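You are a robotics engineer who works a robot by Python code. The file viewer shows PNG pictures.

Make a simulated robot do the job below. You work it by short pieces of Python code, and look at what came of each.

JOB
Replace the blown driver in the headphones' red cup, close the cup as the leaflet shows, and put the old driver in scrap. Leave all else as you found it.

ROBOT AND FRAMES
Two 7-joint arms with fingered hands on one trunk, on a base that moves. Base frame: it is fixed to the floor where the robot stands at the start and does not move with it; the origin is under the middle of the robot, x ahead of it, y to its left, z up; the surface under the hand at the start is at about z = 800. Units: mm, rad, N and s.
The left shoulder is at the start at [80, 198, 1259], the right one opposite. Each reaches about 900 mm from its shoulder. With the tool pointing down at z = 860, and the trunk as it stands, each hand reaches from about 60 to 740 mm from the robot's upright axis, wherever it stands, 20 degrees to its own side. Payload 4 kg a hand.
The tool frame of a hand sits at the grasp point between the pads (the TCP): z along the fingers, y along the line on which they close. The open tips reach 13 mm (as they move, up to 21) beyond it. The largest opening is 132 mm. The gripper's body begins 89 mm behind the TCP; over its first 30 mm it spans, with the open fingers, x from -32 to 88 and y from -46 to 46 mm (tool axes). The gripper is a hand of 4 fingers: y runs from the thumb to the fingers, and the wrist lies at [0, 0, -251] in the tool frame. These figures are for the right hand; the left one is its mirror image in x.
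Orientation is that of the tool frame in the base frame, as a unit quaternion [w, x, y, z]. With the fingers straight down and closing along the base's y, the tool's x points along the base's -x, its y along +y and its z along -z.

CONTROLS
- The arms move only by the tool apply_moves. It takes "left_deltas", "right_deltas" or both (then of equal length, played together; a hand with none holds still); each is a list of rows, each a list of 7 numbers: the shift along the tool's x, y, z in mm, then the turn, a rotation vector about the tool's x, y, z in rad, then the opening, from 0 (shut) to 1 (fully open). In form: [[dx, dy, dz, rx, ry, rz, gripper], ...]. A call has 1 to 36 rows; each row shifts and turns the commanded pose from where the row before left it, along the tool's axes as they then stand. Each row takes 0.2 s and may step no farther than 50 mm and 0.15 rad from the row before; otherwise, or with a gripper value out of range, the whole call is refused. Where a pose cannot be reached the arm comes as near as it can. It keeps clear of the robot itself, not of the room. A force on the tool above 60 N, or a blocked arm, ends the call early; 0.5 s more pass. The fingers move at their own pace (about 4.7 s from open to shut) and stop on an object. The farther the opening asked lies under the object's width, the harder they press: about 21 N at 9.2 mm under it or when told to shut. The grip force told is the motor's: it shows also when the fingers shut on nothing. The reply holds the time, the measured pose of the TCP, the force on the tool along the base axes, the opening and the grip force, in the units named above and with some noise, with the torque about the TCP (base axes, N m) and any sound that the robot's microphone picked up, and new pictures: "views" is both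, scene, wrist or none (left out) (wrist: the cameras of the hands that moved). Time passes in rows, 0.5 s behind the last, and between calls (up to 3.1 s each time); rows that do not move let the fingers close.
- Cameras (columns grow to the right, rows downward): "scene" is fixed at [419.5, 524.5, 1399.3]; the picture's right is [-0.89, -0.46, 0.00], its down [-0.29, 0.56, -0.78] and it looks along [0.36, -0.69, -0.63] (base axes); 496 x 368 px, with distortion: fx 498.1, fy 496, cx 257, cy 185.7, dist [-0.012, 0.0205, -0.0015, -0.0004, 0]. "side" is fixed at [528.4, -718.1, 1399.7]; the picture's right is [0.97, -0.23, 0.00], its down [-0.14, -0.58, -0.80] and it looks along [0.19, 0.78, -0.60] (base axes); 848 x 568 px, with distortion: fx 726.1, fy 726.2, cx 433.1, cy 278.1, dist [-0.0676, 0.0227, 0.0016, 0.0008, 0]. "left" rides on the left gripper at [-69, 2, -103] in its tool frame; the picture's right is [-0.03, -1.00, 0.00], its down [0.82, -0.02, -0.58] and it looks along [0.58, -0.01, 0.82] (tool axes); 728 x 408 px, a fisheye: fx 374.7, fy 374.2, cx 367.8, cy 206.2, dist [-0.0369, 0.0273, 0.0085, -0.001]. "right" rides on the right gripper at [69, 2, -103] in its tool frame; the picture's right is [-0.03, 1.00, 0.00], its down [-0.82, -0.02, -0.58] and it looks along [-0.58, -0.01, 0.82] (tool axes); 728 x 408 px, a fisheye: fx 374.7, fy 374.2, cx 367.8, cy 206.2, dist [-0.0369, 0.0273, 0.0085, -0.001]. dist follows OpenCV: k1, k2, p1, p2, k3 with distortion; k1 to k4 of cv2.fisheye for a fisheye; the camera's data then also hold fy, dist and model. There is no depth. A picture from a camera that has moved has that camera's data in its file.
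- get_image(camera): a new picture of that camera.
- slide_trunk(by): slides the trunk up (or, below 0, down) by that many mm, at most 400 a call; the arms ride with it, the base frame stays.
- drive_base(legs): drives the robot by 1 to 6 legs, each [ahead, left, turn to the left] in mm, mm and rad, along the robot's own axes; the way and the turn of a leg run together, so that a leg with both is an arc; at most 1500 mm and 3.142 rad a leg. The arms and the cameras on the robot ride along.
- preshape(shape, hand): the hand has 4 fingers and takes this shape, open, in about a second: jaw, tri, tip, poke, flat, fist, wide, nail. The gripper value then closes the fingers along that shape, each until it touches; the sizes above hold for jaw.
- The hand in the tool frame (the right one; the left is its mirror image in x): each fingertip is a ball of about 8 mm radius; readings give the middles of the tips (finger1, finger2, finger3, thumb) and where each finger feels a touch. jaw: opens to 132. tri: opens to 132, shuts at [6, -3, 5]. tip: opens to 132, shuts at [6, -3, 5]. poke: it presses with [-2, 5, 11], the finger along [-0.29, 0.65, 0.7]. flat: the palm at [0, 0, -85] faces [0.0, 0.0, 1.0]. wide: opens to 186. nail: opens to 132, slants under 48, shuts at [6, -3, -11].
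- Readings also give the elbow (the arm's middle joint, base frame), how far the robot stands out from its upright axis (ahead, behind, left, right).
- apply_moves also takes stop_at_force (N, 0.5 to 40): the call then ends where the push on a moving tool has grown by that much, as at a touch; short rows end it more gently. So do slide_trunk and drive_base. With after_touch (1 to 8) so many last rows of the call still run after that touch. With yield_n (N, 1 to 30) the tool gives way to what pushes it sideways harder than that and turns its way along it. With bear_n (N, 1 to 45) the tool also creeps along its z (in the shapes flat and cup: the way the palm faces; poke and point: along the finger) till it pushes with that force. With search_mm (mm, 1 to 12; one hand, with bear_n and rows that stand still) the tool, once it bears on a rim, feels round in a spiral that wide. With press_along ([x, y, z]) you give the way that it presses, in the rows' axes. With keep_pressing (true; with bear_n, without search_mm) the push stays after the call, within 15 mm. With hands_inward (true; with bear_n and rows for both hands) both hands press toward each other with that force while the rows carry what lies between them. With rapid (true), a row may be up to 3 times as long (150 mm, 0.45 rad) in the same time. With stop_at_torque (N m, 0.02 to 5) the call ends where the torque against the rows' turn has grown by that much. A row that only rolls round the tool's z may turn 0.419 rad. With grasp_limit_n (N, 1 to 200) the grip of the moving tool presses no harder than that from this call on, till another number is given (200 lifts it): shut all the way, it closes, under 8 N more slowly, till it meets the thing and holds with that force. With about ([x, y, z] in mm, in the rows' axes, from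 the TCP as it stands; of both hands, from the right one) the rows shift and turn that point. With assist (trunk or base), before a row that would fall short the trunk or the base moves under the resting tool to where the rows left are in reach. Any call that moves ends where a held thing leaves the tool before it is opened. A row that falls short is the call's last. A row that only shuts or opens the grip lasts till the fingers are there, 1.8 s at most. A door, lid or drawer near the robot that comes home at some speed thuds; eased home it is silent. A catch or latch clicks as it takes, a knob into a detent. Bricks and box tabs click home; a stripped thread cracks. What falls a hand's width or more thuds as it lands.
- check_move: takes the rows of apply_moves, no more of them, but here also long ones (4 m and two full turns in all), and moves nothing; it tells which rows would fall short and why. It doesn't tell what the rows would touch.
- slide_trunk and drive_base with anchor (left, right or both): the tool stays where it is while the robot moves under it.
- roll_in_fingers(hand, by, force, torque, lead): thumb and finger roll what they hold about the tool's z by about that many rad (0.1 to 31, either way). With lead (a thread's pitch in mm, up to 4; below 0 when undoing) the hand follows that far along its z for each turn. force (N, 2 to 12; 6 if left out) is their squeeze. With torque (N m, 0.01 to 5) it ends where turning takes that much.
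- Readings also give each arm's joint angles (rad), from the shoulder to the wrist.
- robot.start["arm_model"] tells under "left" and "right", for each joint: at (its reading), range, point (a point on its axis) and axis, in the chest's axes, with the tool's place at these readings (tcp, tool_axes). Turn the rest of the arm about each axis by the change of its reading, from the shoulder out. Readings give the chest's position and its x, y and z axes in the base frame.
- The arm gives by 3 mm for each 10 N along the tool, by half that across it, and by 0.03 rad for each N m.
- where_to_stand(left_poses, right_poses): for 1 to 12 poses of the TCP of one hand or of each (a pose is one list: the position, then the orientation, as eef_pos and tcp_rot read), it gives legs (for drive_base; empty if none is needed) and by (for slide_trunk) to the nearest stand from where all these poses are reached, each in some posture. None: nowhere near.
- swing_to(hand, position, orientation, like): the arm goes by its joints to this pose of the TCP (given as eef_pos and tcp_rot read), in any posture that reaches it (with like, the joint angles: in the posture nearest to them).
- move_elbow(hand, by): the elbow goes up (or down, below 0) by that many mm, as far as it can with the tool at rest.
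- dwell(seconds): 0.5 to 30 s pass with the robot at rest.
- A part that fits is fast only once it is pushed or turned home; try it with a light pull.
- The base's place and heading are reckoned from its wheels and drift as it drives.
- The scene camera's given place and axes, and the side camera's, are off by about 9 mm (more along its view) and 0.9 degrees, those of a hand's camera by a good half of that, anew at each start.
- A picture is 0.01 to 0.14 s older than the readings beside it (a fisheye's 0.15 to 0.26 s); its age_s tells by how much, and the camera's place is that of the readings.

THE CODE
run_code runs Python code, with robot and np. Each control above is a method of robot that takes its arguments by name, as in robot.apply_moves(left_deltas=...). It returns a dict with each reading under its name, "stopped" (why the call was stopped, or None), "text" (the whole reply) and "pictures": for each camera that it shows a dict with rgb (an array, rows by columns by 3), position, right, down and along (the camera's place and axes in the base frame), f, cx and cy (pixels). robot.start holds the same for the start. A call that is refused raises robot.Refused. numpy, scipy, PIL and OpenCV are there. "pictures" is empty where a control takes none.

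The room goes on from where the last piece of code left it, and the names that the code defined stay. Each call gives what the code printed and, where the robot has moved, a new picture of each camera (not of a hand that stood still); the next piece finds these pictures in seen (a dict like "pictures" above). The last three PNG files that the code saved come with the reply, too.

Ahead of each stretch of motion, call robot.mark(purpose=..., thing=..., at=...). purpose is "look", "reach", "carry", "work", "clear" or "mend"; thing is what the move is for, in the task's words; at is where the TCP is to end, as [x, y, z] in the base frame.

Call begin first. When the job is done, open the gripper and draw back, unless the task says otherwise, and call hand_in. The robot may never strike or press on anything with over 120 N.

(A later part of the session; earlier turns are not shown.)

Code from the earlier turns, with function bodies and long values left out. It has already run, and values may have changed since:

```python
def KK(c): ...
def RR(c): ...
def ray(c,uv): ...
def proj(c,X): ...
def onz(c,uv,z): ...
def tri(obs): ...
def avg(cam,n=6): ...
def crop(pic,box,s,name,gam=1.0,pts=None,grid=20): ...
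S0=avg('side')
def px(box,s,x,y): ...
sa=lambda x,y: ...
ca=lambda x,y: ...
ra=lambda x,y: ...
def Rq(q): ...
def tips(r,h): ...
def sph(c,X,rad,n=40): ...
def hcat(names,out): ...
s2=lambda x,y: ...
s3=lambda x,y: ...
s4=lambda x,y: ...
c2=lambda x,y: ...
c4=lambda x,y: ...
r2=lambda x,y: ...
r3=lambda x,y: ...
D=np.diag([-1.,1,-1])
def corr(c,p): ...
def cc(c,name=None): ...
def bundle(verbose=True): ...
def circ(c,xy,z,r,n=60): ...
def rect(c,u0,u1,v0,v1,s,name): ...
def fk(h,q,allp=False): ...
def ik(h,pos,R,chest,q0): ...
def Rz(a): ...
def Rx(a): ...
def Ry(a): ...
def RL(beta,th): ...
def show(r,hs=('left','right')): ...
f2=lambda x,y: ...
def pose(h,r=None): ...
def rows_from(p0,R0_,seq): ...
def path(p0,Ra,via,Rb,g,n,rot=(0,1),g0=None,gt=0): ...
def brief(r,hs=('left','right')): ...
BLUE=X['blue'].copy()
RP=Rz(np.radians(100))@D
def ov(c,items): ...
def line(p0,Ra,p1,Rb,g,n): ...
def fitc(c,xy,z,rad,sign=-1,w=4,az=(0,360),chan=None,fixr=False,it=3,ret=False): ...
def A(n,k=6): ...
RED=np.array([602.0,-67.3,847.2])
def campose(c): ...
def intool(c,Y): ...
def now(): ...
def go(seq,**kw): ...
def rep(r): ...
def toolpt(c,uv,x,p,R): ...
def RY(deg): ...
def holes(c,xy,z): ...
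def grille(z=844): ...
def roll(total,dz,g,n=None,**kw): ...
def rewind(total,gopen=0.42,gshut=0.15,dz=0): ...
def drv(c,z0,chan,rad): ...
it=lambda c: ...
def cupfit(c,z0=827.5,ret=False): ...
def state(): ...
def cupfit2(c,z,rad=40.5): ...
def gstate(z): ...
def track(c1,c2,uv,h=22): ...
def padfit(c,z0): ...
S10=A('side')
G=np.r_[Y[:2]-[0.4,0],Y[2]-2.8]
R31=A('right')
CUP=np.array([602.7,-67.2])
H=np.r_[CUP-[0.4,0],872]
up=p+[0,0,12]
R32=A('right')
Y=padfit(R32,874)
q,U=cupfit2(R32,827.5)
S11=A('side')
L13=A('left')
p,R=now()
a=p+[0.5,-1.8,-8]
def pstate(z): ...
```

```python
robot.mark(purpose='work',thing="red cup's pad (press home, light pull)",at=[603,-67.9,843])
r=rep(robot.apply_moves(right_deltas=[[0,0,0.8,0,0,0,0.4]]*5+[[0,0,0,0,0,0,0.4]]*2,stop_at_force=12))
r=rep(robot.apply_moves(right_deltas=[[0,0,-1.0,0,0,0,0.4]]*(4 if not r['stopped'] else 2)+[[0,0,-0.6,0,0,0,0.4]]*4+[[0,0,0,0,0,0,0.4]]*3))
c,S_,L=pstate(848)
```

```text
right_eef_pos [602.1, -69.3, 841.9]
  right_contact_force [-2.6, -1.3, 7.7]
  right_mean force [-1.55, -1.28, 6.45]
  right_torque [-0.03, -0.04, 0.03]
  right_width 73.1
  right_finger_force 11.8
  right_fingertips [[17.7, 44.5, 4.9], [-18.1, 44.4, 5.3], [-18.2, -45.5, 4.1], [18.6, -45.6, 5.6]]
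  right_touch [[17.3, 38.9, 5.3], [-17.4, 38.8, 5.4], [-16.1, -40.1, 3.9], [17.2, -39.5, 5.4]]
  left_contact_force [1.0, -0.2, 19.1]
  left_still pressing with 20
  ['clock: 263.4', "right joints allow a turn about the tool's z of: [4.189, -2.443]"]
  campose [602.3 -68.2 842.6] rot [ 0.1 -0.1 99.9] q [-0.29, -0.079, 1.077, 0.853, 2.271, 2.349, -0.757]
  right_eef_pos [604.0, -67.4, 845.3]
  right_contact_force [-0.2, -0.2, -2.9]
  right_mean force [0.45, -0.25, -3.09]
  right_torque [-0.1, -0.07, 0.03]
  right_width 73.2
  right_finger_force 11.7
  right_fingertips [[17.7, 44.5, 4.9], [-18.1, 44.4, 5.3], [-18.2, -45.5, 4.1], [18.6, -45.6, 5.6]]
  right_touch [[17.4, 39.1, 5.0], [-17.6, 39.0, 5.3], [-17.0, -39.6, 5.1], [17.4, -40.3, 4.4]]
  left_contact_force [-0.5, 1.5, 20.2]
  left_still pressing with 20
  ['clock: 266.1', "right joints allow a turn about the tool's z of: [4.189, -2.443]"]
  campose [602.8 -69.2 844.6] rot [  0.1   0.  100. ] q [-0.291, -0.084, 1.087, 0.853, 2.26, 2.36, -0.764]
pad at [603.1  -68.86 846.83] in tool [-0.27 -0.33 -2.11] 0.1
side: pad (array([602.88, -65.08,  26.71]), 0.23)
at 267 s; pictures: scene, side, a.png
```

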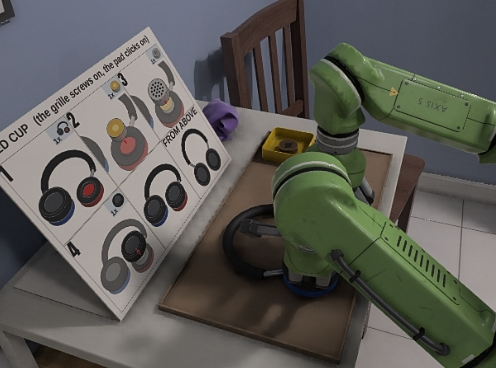

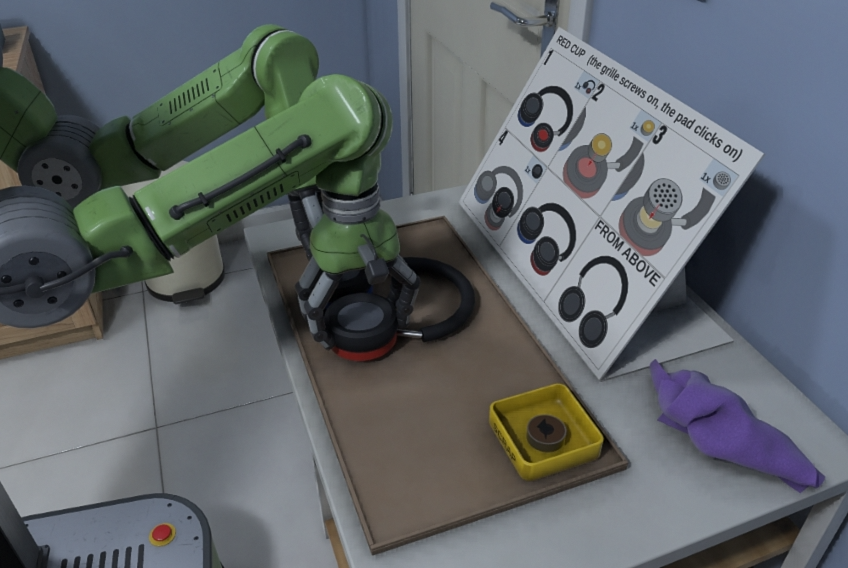

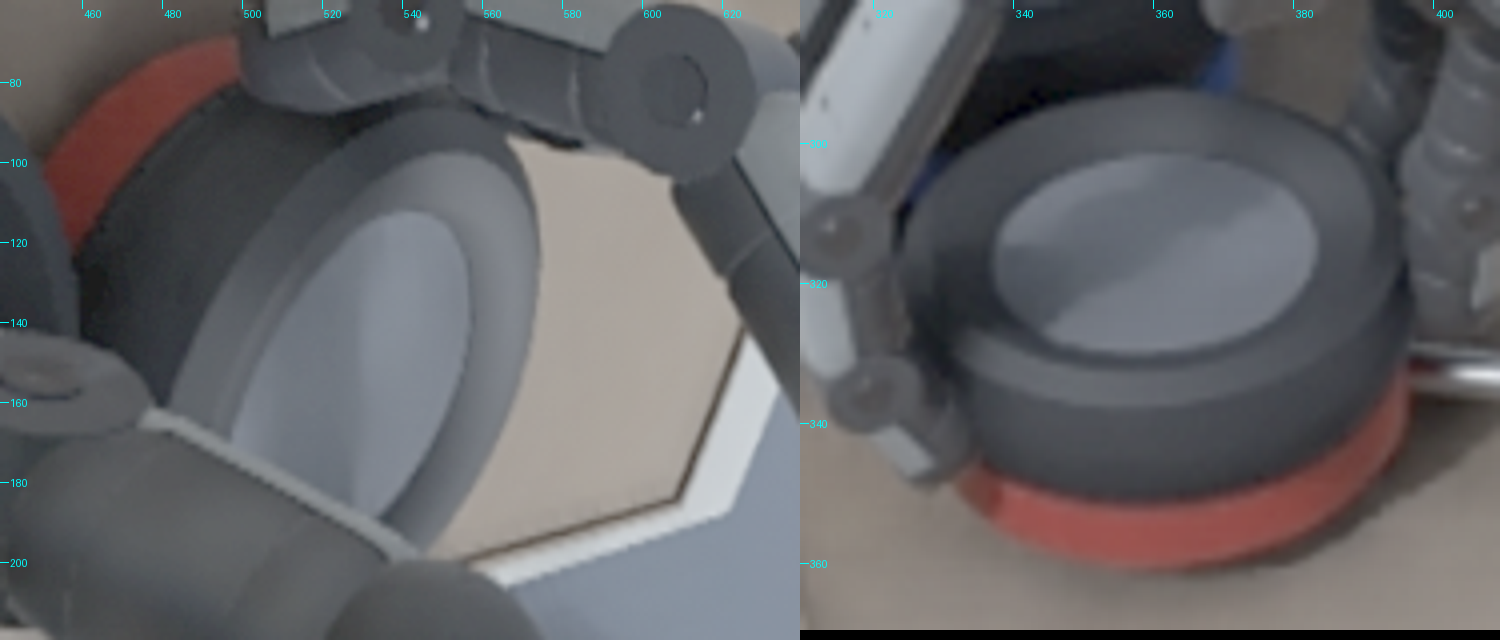

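```python
p,R=now();pl,Rl=pose('left')
E=np.array([520,-200,935.]);EL=np.array([520,135,935.])
robot.mark(purpose='clear',thing='headphones',at=E.tolist())
d=p-[0,0,3]
r=rep(go(line(p,R,d,R,0.4,2)+[(d,R,0.4),(d,R,0.72)]))
p,R=now();pl,Rl=pose('left');up=p+[0,0,21];ul=pl+[0,0,24]
sr=line(p,R,up,R,0.74,3)+path(up,R,[up+[0,0,45],E],R,1.0,13)
sl=line(pl,Rl,ul,Rl,0,3)+path(ul,Rl,[ul+[0,10,45],EL],D,1.0,13,g0=0,gt=0.3)
sr+=[sr[-1]]*8;sl+=[sl[-1]]*8
r=brief(robot.apply_moves(right_deltas=rows_from(p,R,sr),left_deltas=rows_from(pl,Rl,sl)))
SF=A('side');CF=A('scene')
for nm,c in(('start',S0),('end',SF)): print(nm,fitc(c,RED,847.2,26.75),fitc(c,BLUE,847.2,26.75))
crop(S0,(280,220,640,500),2.1,'t1.png',0.65);crop(SF,(280,220,640,500),2.1,'t2.png',0.65);hcat(['t1.png','t2.png'],'a.png')
```

```text
right_eef_pos [604.0, -67.8, 843.4]
  right_contact_force [-0.3, 0.2, 0.2]
  right_mean force [-0.12, -0.29, -0.03]
  right_torque [-0.01, 0.01, 0.02]
  right_width 93.0
  right_finger_force 0.0
  right_fingertips [[18.9, 54.5, 5.4], [-17.9, 55.6, 4.4], [-18.2, -55.7, 5.0], [17.3, -54.6, 5.8]]
  left_contact_force [1.5, -0.1, 19.2]
  left_still pressing with 20
  ['clock: 271.1', "right joints allow a turn about the tool's z of: [4.189, -2.443]"]
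  campose [603.3 -68.7 842.6] rot [ 0.3 -0.1 99.8] q [-0.29, -0.08, 1.08, 0.852, 2.267, 2.356, -0.761]
clock: 276.0
left_eef_pos: [520.1, 133.7, 925.0]
left_tcp_rot: [-0.001, 0.0, 1.0, -0.004]
left_contact_force: [1.0, 0.6, 0.3]
left_mean force: [0.11, -0.14, -0.06]
left_torque: [0.0, 0.01, -0.02]
left_width: 131.5
left_finger_force: 0.0
left_fingertips: [[-18.2, 73.8, 5.5], [18.4, 74.1, 6.3], [17.4, -74.0, 5.6], [-18.5, -74.2, 5.4]]
left_joint angles: [-0.175, -0.567, 1.513, 1.115, 1.859, 2.859, -2.686]
right_eef_pos: [519.3, -200.3, 934.9]
right_tcp_rot: [0.0, 0.765, -0.644, -0.002]
right_contact_force: [0.6, 0.1, -0.2]
right_mean force: [-0.23, -0.01, 0.0]
right_torque: [-0.06, -0.01, 0.01]
right_width: 131.1
right_finger_force: 0.1
right_fingertips: [[18.7, 73.7, 6.0], [-17.9, 74.6, 5.3], [-18.2, -74.3, 5.3], [18.4, -73.6, 5.2]]
right_joint angles: [0.007, -0.658, 1.669, 1.023, 1.934, 2.77, -1.389]
left joints allow a turn about the tool's z of: [0.349, -5.585]
right joints allow a turn about the tool's z of: [4.363, -1.571]
chest position: [93.4, 0.0, 1274.5]
stopped: None
start (array([601.59, -66.  ,  26.72]), 0.2) (array([588.82,  33.46,  26.7 ]), 0.22)
end (array([602.94, -67.79,  26.77]), 0.26) (array([589.28,  30.95,  27.98]), 1.03)
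at 276 s; pictures: scene, right, left, side, a.png
```

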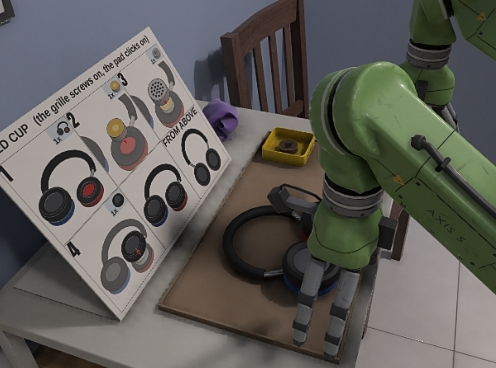

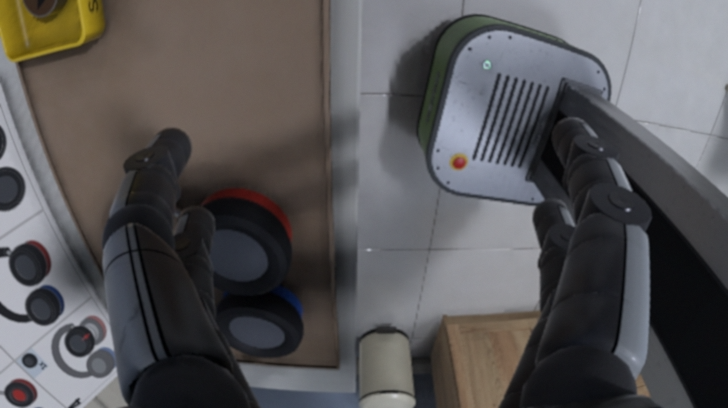

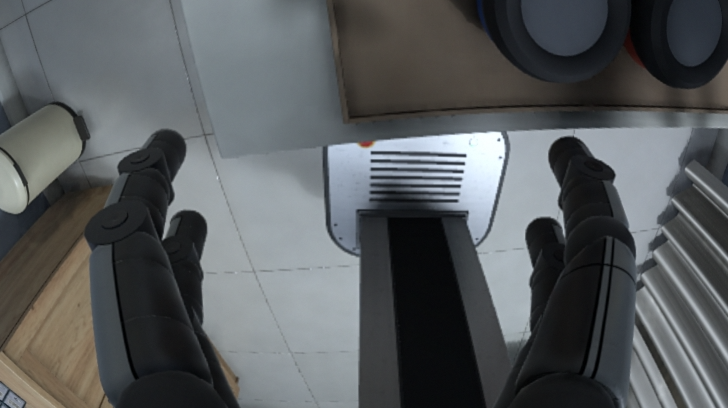

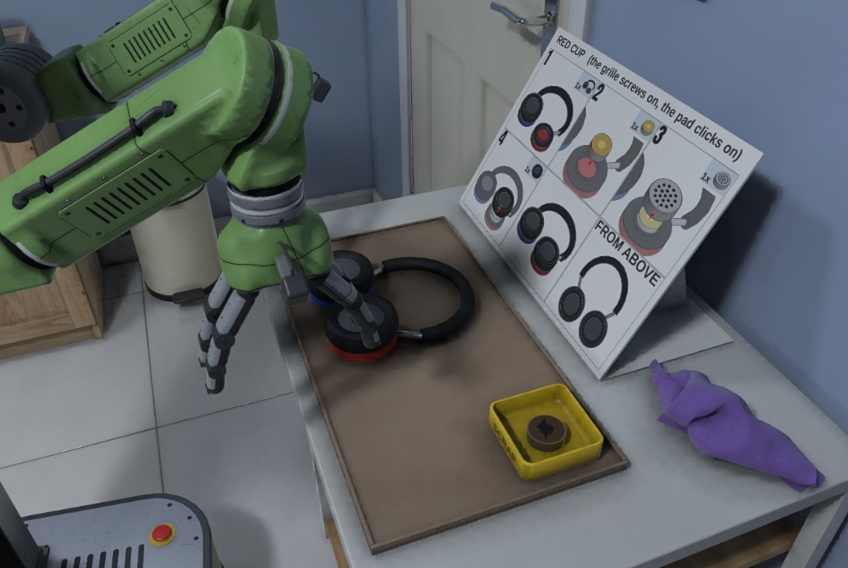

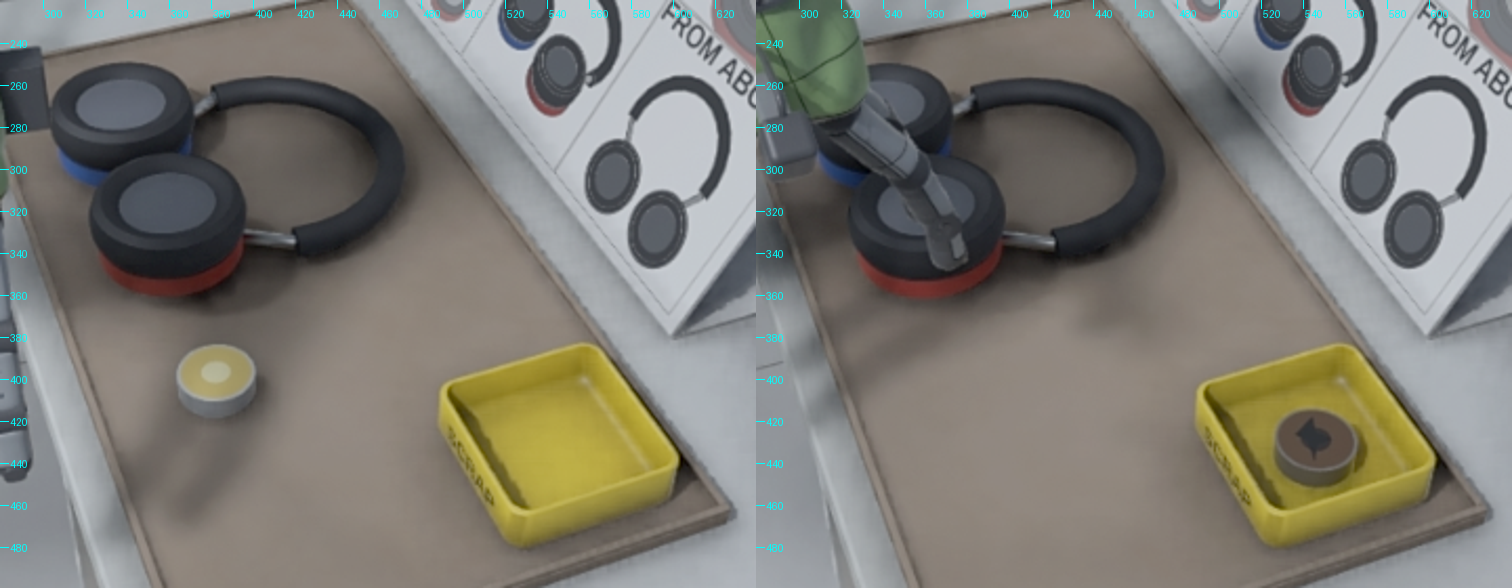

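Request:
hand_in()

```text
Handed in.
```

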